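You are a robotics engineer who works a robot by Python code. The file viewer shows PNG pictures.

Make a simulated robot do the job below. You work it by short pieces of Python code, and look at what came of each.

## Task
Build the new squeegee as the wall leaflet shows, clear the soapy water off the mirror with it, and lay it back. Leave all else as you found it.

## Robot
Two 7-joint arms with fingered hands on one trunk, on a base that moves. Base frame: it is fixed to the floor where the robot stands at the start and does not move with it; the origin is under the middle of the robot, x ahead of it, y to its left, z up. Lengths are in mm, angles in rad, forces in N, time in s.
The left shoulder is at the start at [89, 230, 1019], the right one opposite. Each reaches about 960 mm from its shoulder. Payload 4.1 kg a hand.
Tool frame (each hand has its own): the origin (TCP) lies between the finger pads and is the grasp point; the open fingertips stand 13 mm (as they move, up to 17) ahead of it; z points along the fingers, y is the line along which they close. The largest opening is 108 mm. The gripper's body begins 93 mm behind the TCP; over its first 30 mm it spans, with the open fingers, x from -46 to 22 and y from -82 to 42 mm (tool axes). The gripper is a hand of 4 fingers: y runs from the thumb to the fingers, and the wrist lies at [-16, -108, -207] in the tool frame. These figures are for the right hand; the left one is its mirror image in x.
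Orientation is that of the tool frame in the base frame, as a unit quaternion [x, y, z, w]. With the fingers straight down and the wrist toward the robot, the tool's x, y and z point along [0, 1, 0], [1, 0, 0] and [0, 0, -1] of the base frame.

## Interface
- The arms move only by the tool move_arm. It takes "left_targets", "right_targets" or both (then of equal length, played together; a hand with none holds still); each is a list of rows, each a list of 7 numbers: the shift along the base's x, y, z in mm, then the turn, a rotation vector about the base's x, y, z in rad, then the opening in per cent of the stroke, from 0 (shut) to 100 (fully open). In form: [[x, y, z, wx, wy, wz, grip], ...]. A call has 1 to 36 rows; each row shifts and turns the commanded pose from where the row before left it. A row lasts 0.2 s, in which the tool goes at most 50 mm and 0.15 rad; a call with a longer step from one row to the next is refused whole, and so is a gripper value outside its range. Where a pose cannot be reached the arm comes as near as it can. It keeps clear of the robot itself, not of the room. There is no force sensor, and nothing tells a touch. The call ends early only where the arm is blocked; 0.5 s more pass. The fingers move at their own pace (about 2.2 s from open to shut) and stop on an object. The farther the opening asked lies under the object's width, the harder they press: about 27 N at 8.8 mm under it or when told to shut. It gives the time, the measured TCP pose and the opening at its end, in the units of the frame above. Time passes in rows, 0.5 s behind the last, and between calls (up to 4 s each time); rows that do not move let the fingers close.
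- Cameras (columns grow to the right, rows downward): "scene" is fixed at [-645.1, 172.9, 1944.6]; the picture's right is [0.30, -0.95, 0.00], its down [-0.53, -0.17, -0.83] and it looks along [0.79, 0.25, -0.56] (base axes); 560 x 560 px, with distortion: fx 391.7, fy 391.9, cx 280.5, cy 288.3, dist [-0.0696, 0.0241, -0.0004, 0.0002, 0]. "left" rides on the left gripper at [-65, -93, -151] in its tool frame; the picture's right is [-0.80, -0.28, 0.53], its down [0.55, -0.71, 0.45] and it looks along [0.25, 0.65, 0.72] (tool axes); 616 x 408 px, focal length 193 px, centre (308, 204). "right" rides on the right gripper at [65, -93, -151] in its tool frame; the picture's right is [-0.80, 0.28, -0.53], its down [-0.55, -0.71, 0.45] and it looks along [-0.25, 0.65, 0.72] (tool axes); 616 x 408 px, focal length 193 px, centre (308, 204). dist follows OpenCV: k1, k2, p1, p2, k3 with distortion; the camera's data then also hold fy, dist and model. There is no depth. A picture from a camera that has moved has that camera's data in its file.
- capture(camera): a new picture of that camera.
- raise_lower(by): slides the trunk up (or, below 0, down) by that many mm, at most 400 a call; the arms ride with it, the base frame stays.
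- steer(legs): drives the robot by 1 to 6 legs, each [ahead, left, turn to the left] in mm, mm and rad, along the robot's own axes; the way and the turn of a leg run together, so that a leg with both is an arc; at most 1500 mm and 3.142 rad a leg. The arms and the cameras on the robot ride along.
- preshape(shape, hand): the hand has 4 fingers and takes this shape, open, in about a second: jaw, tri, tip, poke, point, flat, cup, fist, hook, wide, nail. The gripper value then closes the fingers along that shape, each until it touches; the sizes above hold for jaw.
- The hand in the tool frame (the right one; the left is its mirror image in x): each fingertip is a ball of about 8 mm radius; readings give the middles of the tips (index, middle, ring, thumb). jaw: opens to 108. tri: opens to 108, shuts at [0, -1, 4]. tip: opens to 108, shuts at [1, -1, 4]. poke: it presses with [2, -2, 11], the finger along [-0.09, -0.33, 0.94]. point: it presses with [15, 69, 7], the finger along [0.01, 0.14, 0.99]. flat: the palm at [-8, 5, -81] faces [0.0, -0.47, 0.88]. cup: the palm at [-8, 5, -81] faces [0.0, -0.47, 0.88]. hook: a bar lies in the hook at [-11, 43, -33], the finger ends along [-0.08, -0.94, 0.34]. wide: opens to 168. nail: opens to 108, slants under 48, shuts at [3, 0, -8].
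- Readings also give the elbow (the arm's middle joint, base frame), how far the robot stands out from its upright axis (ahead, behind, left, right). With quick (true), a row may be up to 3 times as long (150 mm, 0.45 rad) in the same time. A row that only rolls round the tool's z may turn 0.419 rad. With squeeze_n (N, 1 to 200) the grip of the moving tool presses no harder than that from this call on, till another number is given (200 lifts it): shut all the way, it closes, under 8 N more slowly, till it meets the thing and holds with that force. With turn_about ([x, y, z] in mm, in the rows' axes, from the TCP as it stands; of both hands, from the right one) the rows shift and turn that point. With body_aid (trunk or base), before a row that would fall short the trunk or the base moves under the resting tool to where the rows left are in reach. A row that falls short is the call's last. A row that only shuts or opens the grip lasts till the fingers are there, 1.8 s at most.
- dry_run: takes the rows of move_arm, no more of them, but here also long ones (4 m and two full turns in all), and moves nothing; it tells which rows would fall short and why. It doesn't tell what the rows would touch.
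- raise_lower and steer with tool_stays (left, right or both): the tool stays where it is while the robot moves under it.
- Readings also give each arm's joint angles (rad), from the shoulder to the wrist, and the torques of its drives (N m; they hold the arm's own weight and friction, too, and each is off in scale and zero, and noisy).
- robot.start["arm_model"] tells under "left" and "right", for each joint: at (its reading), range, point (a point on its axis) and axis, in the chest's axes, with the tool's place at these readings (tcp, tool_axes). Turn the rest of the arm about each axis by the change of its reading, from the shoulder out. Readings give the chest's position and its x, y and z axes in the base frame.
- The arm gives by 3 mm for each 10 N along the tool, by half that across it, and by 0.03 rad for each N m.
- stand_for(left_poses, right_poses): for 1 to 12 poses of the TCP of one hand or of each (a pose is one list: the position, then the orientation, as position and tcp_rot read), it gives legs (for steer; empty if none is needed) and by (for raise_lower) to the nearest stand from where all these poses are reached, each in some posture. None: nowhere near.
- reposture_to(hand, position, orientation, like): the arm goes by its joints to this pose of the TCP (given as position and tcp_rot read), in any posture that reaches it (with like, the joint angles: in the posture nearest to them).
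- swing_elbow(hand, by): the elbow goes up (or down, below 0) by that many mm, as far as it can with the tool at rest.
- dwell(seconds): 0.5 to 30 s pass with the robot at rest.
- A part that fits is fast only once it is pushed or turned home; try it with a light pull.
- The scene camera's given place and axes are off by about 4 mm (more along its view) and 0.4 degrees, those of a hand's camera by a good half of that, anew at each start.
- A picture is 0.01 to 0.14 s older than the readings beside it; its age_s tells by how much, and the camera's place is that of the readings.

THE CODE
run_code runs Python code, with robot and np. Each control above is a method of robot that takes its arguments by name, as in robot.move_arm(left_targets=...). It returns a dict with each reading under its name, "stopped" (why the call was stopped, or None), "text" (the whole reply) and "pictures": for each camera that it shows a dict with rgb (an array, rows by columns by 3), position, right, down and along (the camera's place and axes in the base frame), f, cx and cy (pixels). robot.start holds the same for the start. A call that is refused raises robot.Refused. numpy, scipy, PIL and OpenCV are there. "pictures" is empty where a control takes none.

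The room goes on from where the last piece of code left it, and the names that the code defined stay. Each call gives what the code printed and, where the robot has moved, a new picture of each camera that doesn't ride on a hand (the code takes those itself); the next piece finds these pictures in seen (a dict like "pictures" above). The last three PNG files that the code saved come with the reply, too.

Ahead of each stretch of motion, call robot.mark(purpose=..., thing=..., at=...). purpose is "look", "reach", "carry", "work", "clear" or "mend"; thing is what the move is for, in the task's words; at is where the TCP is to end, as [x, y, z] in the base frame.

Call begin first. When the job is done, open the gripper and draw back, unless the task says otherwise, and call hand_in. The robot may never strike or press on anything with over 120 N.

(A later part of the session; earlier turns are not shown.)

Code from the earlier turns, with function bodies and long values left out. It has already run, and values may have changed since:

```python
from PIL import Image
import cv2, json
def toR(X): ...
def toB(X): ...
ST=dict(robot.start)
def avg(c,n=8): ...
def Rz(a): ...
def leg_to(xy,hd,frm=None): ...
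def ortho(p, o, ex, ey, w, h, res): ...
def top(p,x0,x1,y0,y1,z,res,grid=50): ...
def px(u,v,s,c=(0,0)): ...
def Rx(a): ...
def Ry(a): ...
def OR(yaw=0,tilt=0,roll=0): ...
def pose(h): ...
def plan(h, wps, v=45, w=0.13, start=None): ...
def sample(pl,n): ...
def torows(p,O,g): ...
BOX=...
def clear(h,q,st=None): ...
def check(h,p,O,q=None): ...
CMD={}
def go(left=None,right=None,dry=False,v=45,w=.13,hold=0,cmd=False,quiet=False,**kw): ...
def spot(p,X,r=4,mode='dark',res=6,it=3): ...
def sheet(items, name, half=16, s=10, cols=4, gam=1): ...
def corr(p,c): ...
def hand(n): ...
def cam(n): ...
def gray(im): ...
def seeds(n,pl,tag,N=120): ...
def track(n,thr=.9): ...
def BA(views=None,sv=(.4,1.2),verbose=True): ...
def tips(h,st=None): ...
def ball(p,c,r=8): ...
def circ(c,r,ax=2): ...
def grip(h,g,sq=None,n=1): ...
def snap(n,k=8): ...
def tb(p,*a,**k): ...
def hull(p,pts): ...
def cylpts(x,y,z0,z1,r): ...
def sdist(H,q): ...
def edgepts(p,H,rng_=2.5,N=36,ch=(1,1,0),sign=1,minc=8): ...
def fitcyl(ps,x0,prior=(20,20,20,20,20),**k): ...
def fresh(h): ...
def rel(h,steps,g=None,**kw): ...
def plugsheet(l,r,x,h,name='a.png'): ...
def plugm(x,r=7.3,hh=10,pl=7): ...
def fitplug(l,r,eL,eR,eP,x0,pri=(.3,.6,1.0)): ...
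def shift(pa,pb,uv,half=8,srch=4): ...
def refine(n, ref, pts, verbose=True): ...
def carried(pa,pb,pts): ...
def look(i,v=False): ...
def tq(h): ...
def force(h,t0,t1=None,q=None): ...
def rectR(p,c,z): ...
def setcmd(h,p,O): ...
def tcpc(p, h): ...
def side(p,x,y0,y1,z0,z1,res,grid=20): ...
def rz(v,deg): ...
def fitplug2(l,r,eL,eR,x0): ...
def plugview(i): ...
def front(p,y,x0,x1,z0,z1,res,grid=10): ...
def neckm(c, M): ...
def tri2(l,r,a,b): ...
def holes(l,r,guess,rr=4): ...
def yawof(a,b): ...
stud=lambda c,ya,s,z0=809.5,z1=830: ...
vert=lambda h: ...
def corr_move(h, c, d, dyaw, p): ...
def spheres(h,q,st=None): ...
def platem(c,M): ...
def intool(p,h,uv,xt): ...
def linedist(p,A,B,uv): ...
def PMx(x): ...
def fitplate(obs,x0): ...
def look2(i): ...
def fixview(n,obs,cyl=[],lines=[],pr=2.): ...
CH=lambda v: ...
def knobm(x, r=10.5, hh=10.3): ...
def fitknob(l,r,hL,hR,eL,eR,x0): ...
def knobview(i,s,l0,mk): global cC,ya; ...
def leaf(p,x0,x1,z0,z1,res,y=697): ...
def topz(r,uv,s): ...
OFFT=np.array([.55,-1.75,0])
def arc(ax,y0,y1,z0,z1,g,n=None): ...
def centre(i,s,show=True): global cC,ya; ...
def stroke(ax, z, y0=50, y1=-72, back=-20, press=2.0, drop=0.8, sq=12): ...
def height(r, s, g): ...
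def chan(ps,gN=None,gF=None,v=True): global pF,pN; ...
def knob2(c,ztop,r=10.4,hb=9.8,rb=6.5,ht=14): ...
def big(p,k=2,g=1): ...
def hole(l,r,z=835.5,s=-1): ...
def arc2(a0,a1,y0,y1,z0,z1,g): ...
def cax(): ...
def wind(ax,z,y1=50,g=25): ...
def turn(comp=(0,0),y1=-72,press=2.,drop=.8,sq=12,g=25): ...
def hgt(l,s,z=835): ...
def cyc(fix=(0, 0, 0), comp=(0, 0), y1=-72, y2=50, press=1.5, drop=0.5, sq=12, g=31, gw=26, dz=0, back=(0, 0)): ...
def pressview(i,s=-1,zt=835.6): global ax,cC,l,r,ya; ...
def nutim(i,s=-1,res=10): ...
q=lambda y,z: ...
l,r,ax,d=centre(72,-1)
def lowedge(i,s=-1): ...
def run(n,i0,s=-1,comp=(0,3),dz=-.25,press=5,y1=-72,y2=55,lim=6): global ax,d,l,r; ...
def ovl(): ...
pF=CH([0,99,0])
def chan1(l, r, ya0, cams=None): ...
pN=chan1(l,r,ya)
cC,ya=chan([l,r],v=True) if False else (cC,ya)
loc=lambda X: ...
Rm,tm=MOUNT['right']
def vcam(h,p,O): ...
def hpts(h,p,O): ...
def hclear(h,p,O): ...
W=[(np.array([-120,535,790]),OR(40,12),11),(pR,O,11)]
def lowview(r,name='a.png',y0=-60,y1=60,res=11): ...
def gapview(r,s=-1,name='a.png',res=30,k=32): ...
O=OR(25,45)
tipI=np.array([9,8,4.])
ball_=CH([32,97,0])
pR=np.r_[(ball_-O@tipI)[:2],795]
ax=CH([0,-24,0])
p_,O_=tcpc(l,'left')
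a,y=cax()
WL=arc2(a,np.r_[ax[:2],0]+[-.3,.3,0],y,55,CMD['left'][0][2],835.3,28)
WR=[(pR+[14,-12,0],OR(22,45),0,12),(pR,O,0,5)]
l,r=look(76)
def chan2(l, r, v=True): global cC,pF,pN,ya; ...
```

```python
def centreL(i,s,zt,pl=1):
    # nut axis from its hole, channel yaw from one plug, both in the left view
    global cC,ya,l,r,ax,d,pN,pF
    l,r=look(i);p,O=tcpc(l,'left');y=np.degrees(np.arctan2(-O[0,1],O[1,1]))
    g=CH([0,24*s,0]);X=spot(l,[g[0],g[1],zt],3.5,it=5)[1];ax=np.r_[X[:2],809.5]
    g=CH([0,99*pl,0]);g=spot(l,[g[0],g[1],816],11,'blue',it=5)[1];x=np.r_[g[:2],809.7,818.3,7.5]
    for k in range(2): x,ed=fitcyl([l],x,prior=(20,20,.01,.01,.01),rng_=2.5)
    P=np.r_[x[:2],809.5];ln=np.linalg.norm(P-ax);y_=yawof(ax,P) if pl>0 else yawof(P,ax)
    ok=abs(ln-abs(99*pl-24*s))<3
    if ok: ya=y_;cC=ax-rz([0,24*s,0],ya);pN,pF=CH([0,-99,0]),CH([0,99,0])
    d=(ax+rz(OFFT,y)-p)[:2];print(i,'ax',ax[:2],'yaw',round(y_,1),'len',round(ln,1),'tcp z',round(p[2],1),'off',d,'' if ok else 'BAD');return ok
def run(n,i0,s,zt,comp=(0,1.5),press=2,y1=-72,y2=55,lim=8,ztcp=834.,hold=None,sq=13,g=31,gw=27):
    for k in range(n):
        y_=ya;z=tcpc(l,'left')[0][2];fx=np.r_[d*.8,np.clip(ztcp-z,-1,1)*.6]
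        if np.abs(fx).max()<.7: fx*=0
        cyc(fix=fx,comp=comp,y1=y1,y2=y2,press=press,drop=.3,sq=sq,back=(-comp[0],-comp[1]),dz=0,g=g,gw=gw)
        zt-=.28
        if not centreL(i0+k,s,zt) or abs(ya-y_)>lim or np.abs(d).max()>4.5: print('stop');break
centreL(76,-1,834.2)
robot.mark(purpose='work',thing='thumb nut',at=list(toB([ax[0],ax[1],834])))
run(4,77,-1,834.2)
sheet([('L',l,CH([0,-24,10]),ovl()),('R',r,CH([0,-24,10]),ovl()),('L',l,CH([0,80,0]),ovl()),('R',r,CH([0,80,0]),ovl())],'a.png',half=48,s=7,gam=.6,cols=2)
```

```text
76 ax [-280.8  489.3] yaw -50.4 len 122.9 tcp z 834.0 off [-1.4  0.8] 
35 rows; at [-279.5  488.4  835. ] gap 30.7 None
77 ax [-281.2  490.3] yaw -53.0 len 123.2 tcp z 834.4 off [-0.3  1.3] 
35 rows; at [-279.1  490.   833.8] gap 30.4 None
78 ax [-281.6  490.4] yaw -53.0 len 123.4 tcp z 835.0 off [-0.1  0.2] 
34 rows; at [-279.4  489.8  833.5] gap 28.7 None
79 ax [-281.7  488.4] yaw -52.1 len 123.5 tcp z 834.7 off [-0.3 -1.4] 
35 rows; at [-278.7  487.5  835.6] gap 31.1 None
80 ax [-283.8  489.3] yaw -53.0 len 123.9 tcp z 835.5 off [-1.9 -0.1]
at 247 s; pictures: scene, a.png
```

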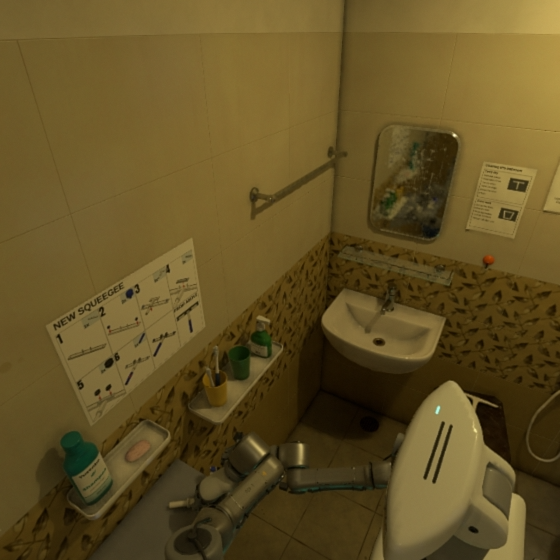

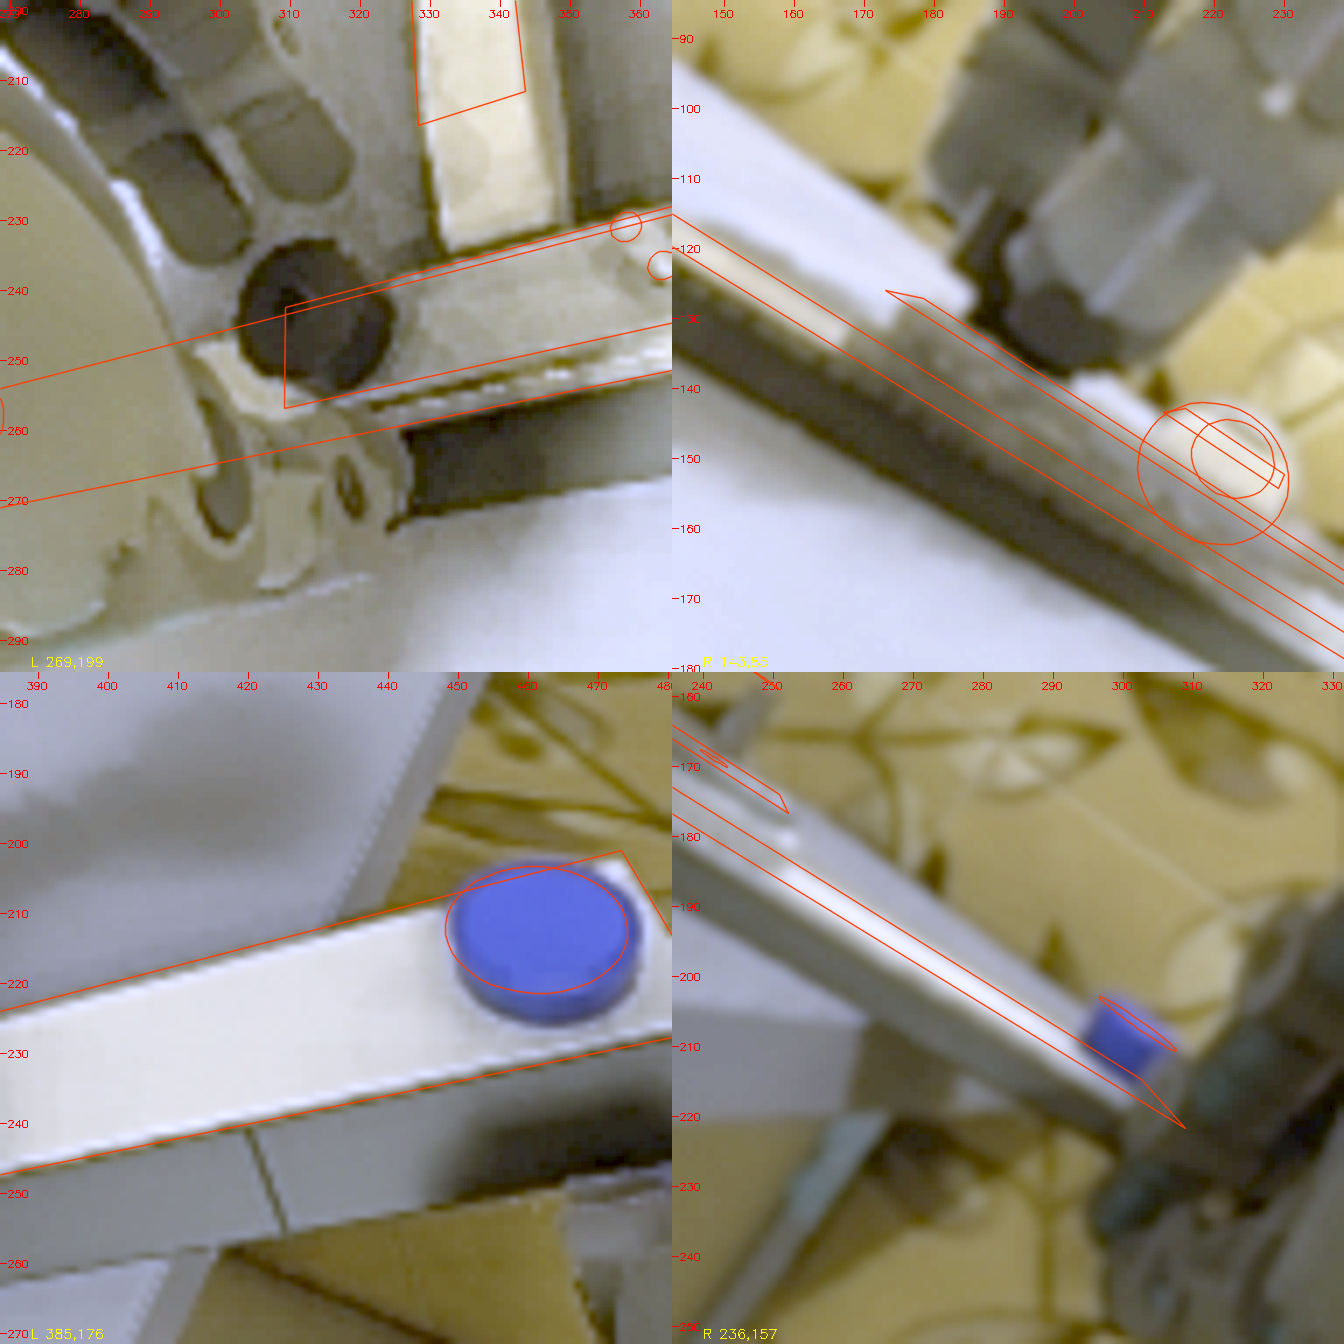

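```python
run(1,81,-1,833.1,ztcp=833.6)
run(1,82,-1,832.8,ztcp=833.6,y2=-20,gw=31)
q82=gapview(r,name='b.png');lowview(q82)
```

```text
35 rows; at [-281.3  487.   834.7] gap 29.7 None
81 ax [-283.9  485.5] yaw -51.7 len 123.6 tcp z 834.0 off [ 0.  -3.4] 
27 rows; at [-281.5  485.6  834.6] gap 32.9 None
82 ax [-282.1  486.5] yaw -51.4 len 122.3 tcp z 834.2 off [-0.6 -0.8] 
[(np.float64(822.0), 27), (np.float64(821.7), 24), (np.float64(821.4), 21), (np.float64(821.2), 17), (np.float64(820.9), 14), (np.float64(820.6), 12), (np.float64(820.4), 11), (np.float64(820.1), 10), (np.float64(819.8), 9), (np.float64(819.6), 9), (np.float64(819.3), 8), (np.float64(819.0), 10), (np.float64(818.8), 16), (np.float64(818.5), 28), (np.float64(818.2), 46), (np.float64(818.0), 67), (np.float64(817.7), 90), (np.float64(817.4), 112), (np.float64(817.2), 132), (np.float64(816.9), 146), (np.float64(816.6), 153), (np.float64(816.4), 155), (np.float64(816.1), 151), (np.float64(815.8), 143), (np.float64(815.6), 133)]
0.2 {'boss bottom': np.float64(817.75), 'top': np.float64(831.88), 'body bottom': np.float64(821.55)}
at 264 s; pictures: scene, b.png, a.png
```

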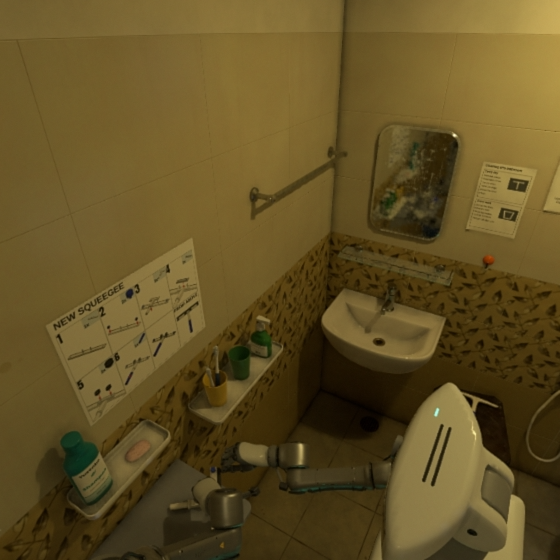

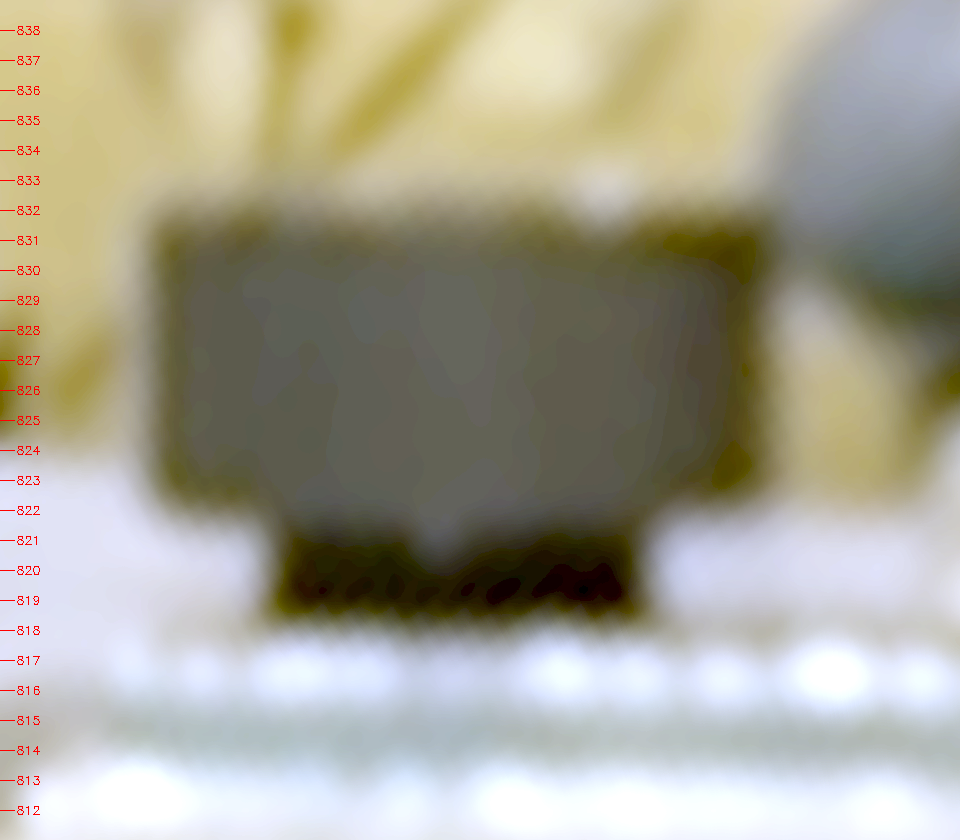

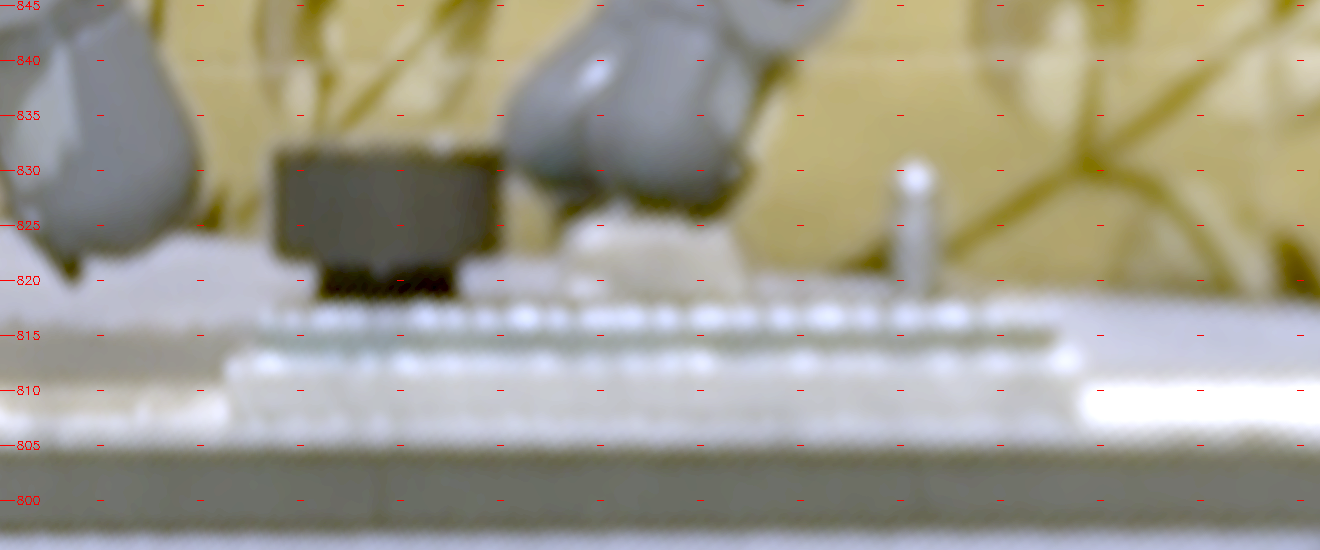

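```python
def strip(q,res=20): return ortho(q,CH([0,-42,30]),rz([0,1,0],ya),[0,0,-1],84,36,res).astype(np.float32)[...,:2].sum(2)
def levels(q,s=-1,res=20):
    g=strip(q,res);zs=839.5-(np.arange(g.shape[0])+.5)/res;ys=(np.arange(g.shape[1])+.5)/res-42
    def edge(sel,z0,z1):
        pr=g[:,sel].mean(1);w=(zs>z0)&(zs<z1);p=pr[w];z=zs[w];gr=np.abs(np.gradient(p));gr=np.clip(gr-.4*gr.max(),0,None);return (gr*z).sum()/gr.sum()
    t=edge(np.abs(ys-24*s)<8,829.5,838.5);lip=edge(np.abs(ys-24*s)<14,803.7,808)
    pr=g[:,np.abs(ys-24*s)<10].mean(1);w=(zs>813)&(zs<816.3);dk=zs[w][pr[w].argmin()]
    print('nut top',round(t,2),'channel edge',round(lip,2),'diff',round(t-lip,2),'plate side',round(dk,2));return t-lip
levels(q82)
robot.mark(purpose='work',thing='thumb nut',at=list(toB([ax[0],ax[1],833.5])))
a,y=cax();go(left=arc2(a,a+[d[0]-.8,d[1]+.5,0],y,55,CMD['left'][0][2],CMD['left'][0][2]-.5,28),cmd=True,w=.145,quiet=True)
centreL(83,-1,832.4)
run(1,84,-1,832.7,ztcp=833.2,y2=-20,gw=31,sq=18)
q84=gapview(r,name='b.png');lowview(q84);levels(q84)
```

```text
nut top 832.03 channel edge 805.05 diff 26.98 plate side 814.48
["left joints allow a turn about the tool's z of: [3.491, -0.349]"]
83 ax [-283.3  486. ] yaw -51.7 len 123.2 tcp z 833.8 off [ 0.4 -1.3] 
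27 rows; at [-283.2  482.5  834.4] gap 32.4 None
84 ax [-277.3  487.1] yaw -52.2 len 97.5 tcp z 833.8 off [5.  2.2] BAD
stop
[(np.float64(822.0), 213), (np.float64(821.7), 221), (np.float64(821.4), 228), (np.float64(821.2), 235), (np.float64(820.9), 241), (np.float64(820.6), 245), (np.float64(820.4), 248), (np.float64(820.1), 250), (np.float64(819.8), 252), (np.float64(819.6), 252), (np.float64(819.3), 252), (np.float64(819.0), 252), (np.float64(818.8), 252), (np.float64(818.5), 251), (np.float64(818.2), 251), (np.float64(818.0), 251), (np.float64(817.7), 251), (np.float64(817.4), 251), (np.float64(817.2), 252), (np.float64(816.9), 252), (np.float64(816.6), 251), (np.float64(816.4), 247), (np.float64(816.1), 240), (np.float64(815.8), 229), (np.float64(815.6), 213)]
2.5 {'boss bottom': np.float64(822.35), 'top': np.float64(837.98), 'body bottom': np.float64(823.15)}
nut top 833.7 channel edge 806.96 diff 26.74 plate side 814.28
at 274 s; pictures: scene, b.png, a.png
```

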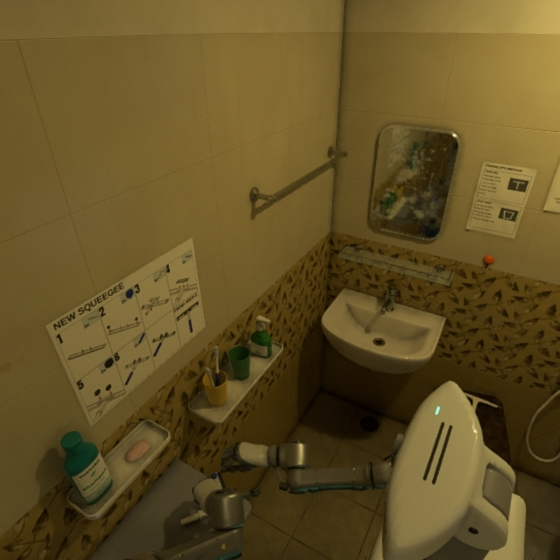

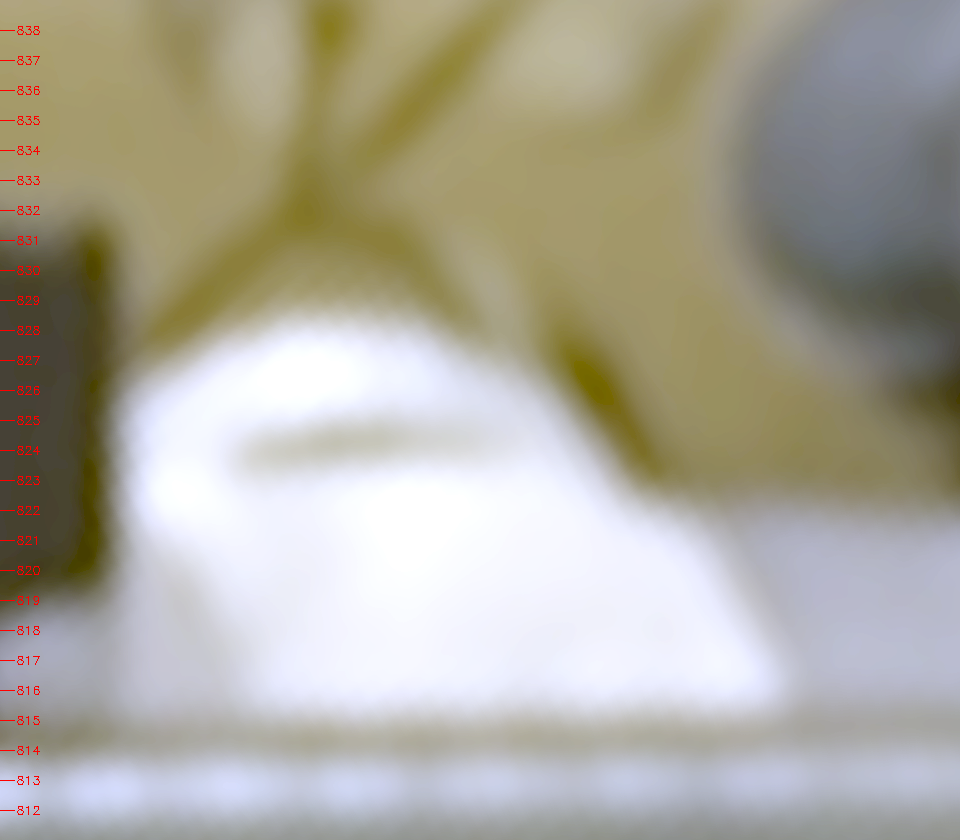

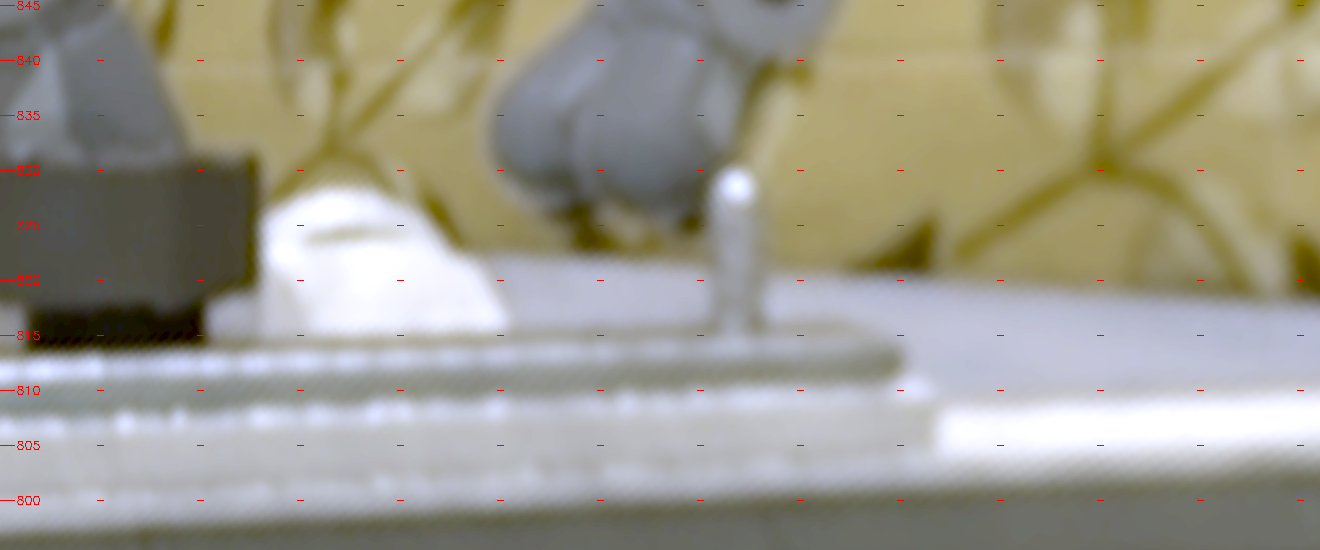

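```python
Image.fromarray(np.vstack([big(l),big(r)])).save('a.png')
Image.fromarray(tb(l,-430,-120,350,660,809.5,3.5)).save('b.png')
print(ST['left_fingertips'],ST['right_fingertips'],pose('right'))
```

```text
[[-9.0, 24.3, 4.7], [9.3, 23.5, 4.0], [27.0, -7.3, -60.1], [2.1, -24.6, 2.2]] [[7.9, 6.2, 3.8], [-9.4, 3.2, 2.5], [-26.7, 4.1, 0.3], [1.9, -3.1, 1.5]] (array([-155.2,  538.1,  794.9]), array([[-0.9, -0.3, -0.3],
       [-0.4,  0.6,  0.6],
       [-0. ,  0.7, -0.7]]))
at 274 s; pictures: a.png, b.png
```

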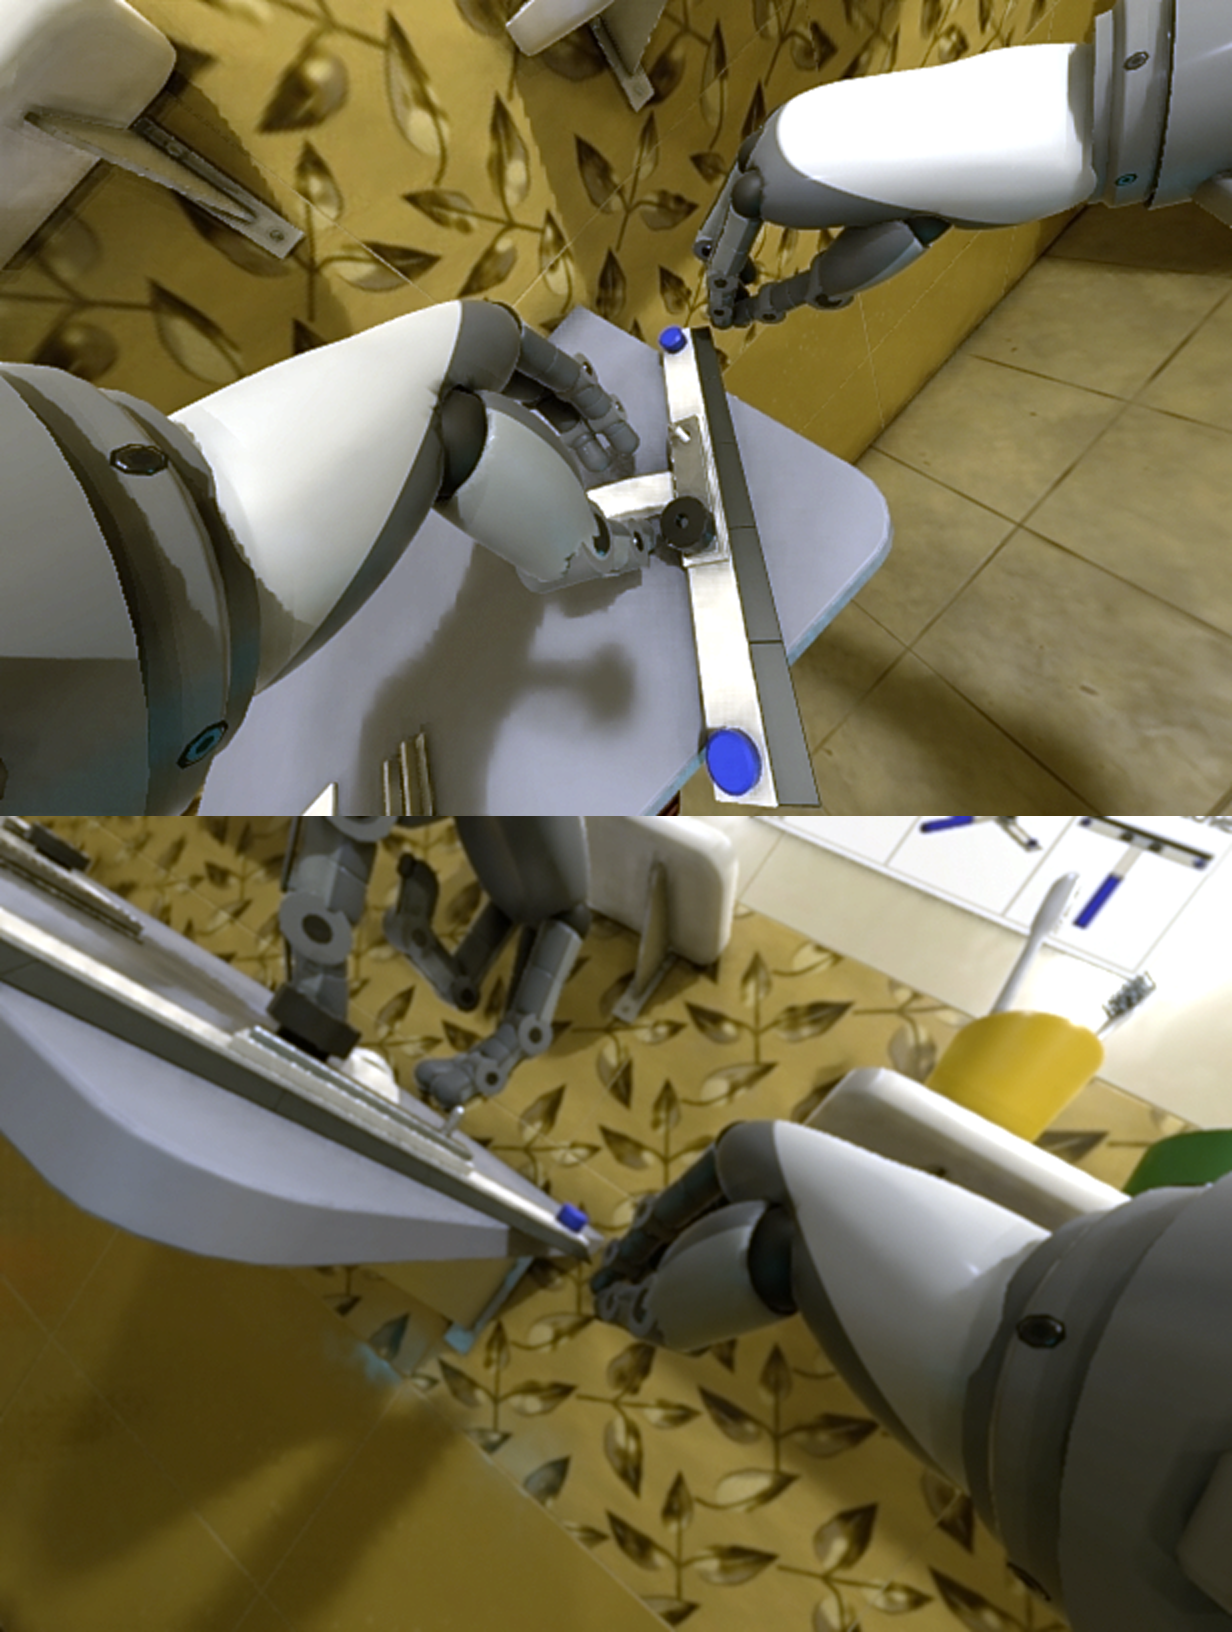

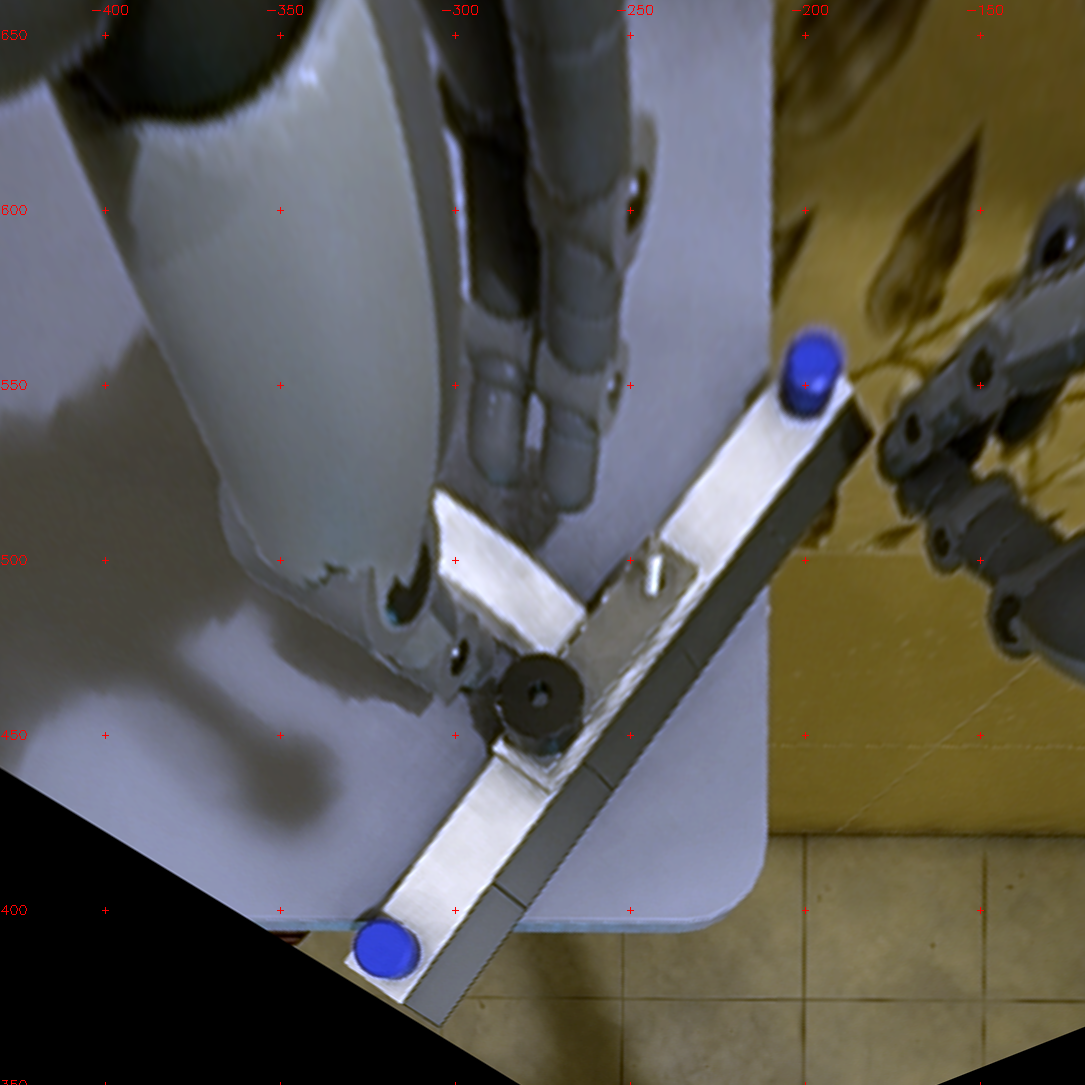

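```python
pN=np.array([-319,387,809.5]);pF=np.array([-199.5,548,809.5])
def chanL(l,v=True):
    global pN,pF,cC,ya
    o=[]
    for g in(pN,pF):
        g2=spot(l,[g[0],g[1],816],11,'blue',it=5)[1];x=np.r_[g2[:2],809.7,818.3,7.5]
        for k in range(2): x,ed=fitcyl([l],x,prior=(20,20,.01,.01,.01),rng_=2.5)
        o.append(np.r_[x[:2],809.5])
    c=(o[0]+o[1])/2;y=yawof(*o);ln=np.linalg.norm(o[1]-o[0]);print(' channel',c,'yaw',round(y,2),'len',round(ln,1))
    if abs(ln-198)<3: pN,pF=o;cC,ya=c,y
chanL(l)
q84=gapview(r,name='b.png');lowview(q84);levels(q84)
sheet([('L',l,CH([-20,0,10]),ovl()),('R',r,CH([0,0,10]),ovl())],'c.png',half=64,s=5,gam=.6,cols=2)
```

```text
channel [-258.9  467.4  809.5] yaw -36.36 len 197.6
[(np.float64(822.0), 34), (np.float64(821.7), 32), (np.float64(821.4), 28), (np.float64(821.2), 24), (np.float64(820.9), 19), (np.float64(820.6), 14), (np.float64(820.4), 10), (np.float64(820.1), 8), (np.float64(819.8), 6), (np.float64(819.6), 6), (np.float64(819.3), 6), (np.float64(819.0), 5), (np.float64(818.8), 4), (np.float64(818.5), 7), (np.float64(818.2), 19), (np.float64(818.0), 43), (np.float64(817.7), 77), (np.float64(817.4), 115), (np.float64(817.2), 151), (np.float64(816.9), 180), (np.float64(816.6), 194), (np.float64(816.4), 192), (np.float64(816.1), 176), (np.float64(815.8), 153), (np.float64(815.6), 130)]
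-0.7 {'boss bottom': np.float64(817.48), 'top': np.float64(831.98), 'body bottom': np.float64(821.62)}
nut top 831.75 channel edge 805.02 diff 26.73 plate side 814.02
at 274 s; pictures: b.png, a.png, c.png
```

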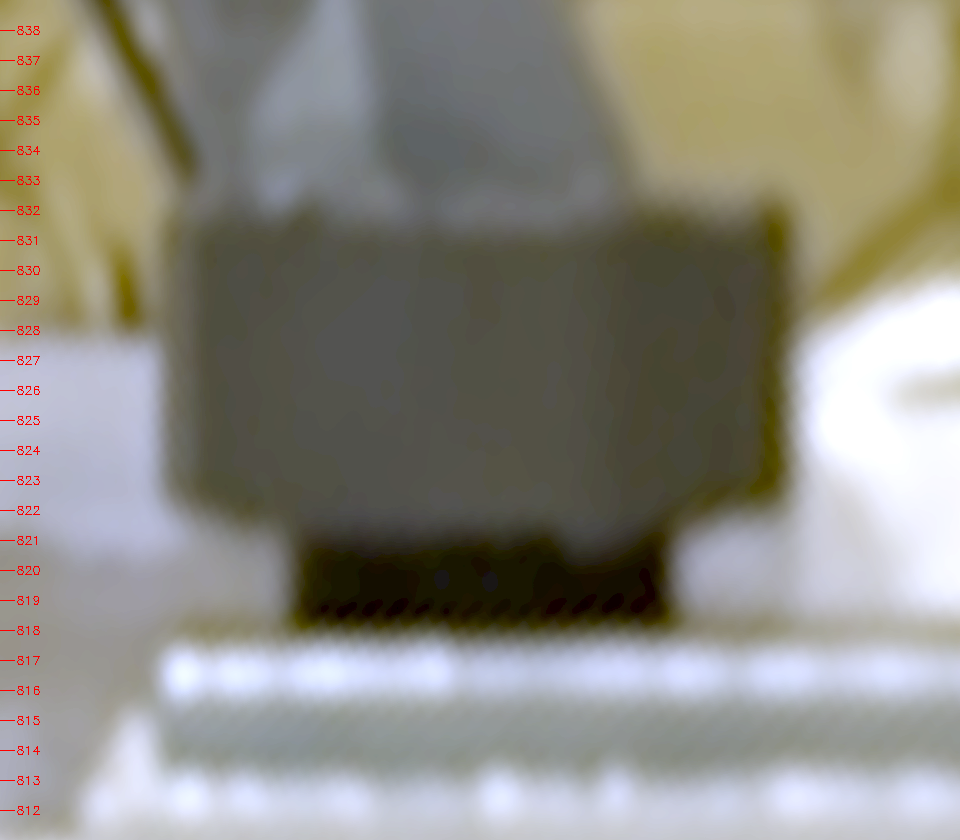

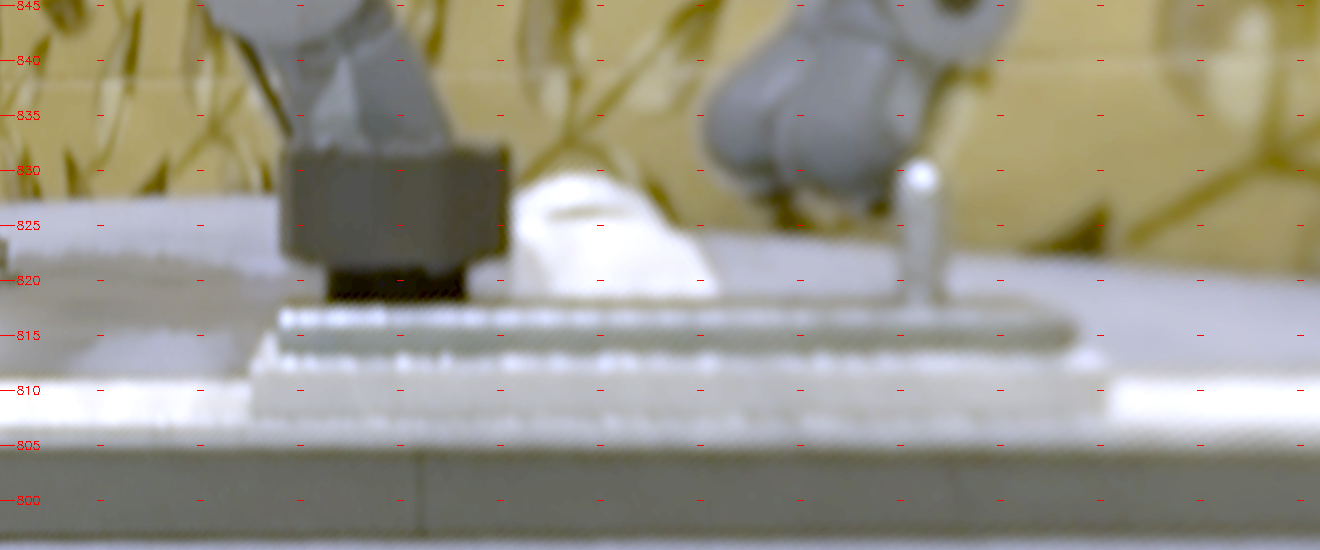

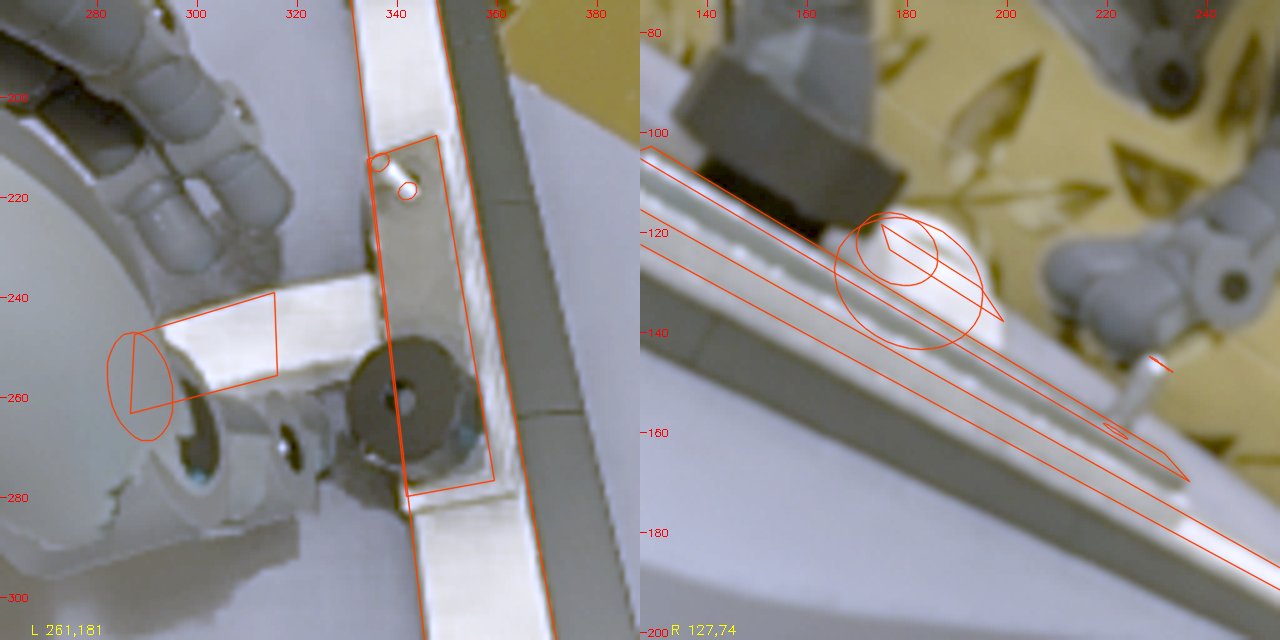

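```python
ax=CH([0,-24,0]);a=ax+[-.8,.6,0];p0=CMD['left'][0];print(ax,p0)
q=lambda y,z,a_=None:np.r_[((a if a_ is None else a_)+rz(OFFT,y))[:2],z]
robot.mark(purpose='mend',thing='thumb nut',at=list(toB(q(55,831.5))))
W=[(p0+[-1,2,14],OR(-12,4),31,14),(q(30,849),OR(30,4),30,16),(q(52,843),OR(52,4),29,10),(q(55,832.5),OR(55,4),27,6)]
go(left=W,cmd=True,hold=1,w=.145)
centreL(85,-1,832.0)
sheet([('L',l,CH([0,-24,10]),ovl()),('R',r,CH([0,-24,10]),ovl())],'a.png',half=48,s=7,gam=.6,cols=2)
```

```text
[-273.1  448.   809.5] [-284.4  483.8  832.9]
left at [-269.4  448.6  834.7] err [2.8 0.5 2.2] rot err deg [-0.2  0.3 -0.1] gap 28.4 q [1.187, -0.141, -1.672, 1.211, 0.853, -1.852, 2.653] clear (51, 'fing', 'table')
["left joints allow a turn about the tool's z of: [3.84, -0.524]"]
85 ax [-276.   449.2] yaw -37.6 len 123.5 tcp z 834.2 off [-4.   0.1]
at 277 s; pictures: scene, a.png
```

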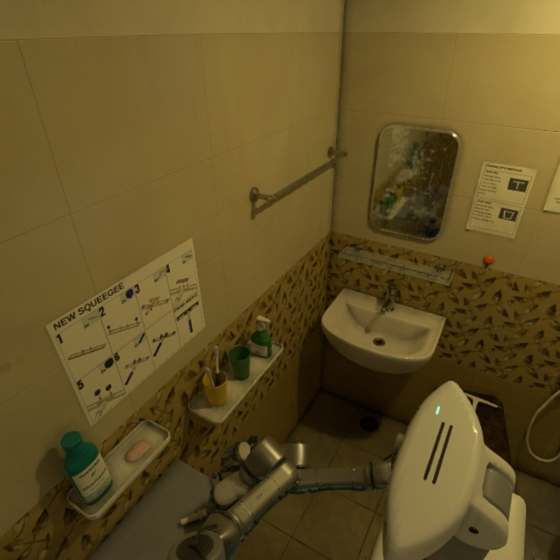

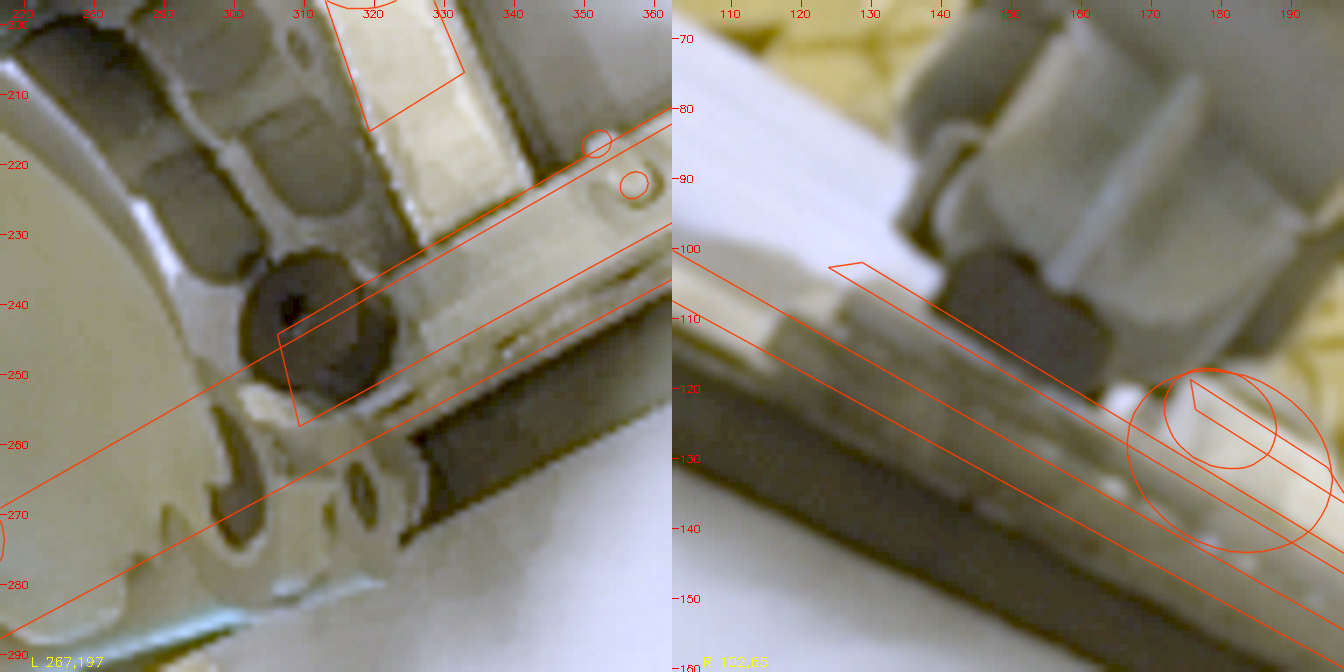

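```python
def nudge(h,v,n=1):
    v=np.array(v,float);rel(h,[list(v/n)]*n);CMD[h]=(CMD[h][0]+v,CMD[h][1])
nudge('left',[-3.6,0,-3.2])
centreL(86,-1,832.0);z=tcpc(l,'left')[0][2]
if np.abs(d).max()<2.2 and z<832.3:
    grip('left',0,13)
    robot.mark(purpose='carry',thing='squeegee',at=list(toB([-274,481,831])))
    pR2=CMD['right'][0]+[-7.5,12.5,0];pL=CMD['left'][0];v=np.array([-275.6,482,809.5])-ax
    go(left=[(pL+v*.15+[0,0,-.5],None,0,5),(pL+v+[0,0,-.5],None,0,8)],right=[(CMD['right'][0]+[1,2,0],None,0,1),(pR2,None,0,4)],cmd=True,hold=1)
    cC=cC+v;centreL(87,-1,832.0);print([loc(t) for t in tips('right')])
    sheet([('L',l,CH([0,-24,10]),ovl()),('R',r,CH([0,-24,10]),ovl()),('L',l,CH([0,80,0]),ovl()),('R',r,CH([0,80,0]),ovl())],'a.png',half=48,s=7,gam=.6,cols=2)
```

```text
left at [-272.9  447.7  831.1] gap 28.3 tips [[-8.7, 23.2, 4.3], [9.1, 21.2, 4.7], [27.0, -7.3, -60.1], [0.6, -22.9, 3.2]]
86 ax [-276.1  448.1] yaw -37.5 len 124.3 tcp z 831.5 off [ 0.  -0.2] 
left gap 14.2 at [-272.4  446.9  830.3] tips [[-10.1, 14.9, 5.3], [9.0, 12.8, 4.4], [28.2, -6.2, -61.9], [0.2, -16.2, 2.6]]
left at [-273.3  481.2  829.8] err [ 1.9 -0.8  1. ] rot err deg [-0.2  0.3 -0.1] gap 13.3 q [1.21, -0.155, -1.688, 1.087, 0.866, -1.77, 2.574] clear (47, 'fing', 'table')
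right at [-162.1  551.   795.6] err [0.1 0.7 0.6] rot err deg [-0.2 -0.1 -0. ] gap 0.0 q [0.054, 0.483, -0.473, 1.449, 0.122, 0.145, 0.337] clear (48, 'fing', 'table')
["left joints allow a turn about the tool's z of: [3.491, -0.349]", "right joints allow a turn about the tool's z of: [0.698, -2.443]"]
87 ax [-275.5  484.6] yaw -37.6 len 123.9 tcp z 830.1 off [0.2 1.7] 
[array([ 39.4,  94.1, -12.2]), array([ 50.1, 108. , -13.4]), array([ 58.8, 122.9, -11.2]), array([ 49.4,  95.6, -17.1])]
at 281 s; pictures: scene, a.png
```

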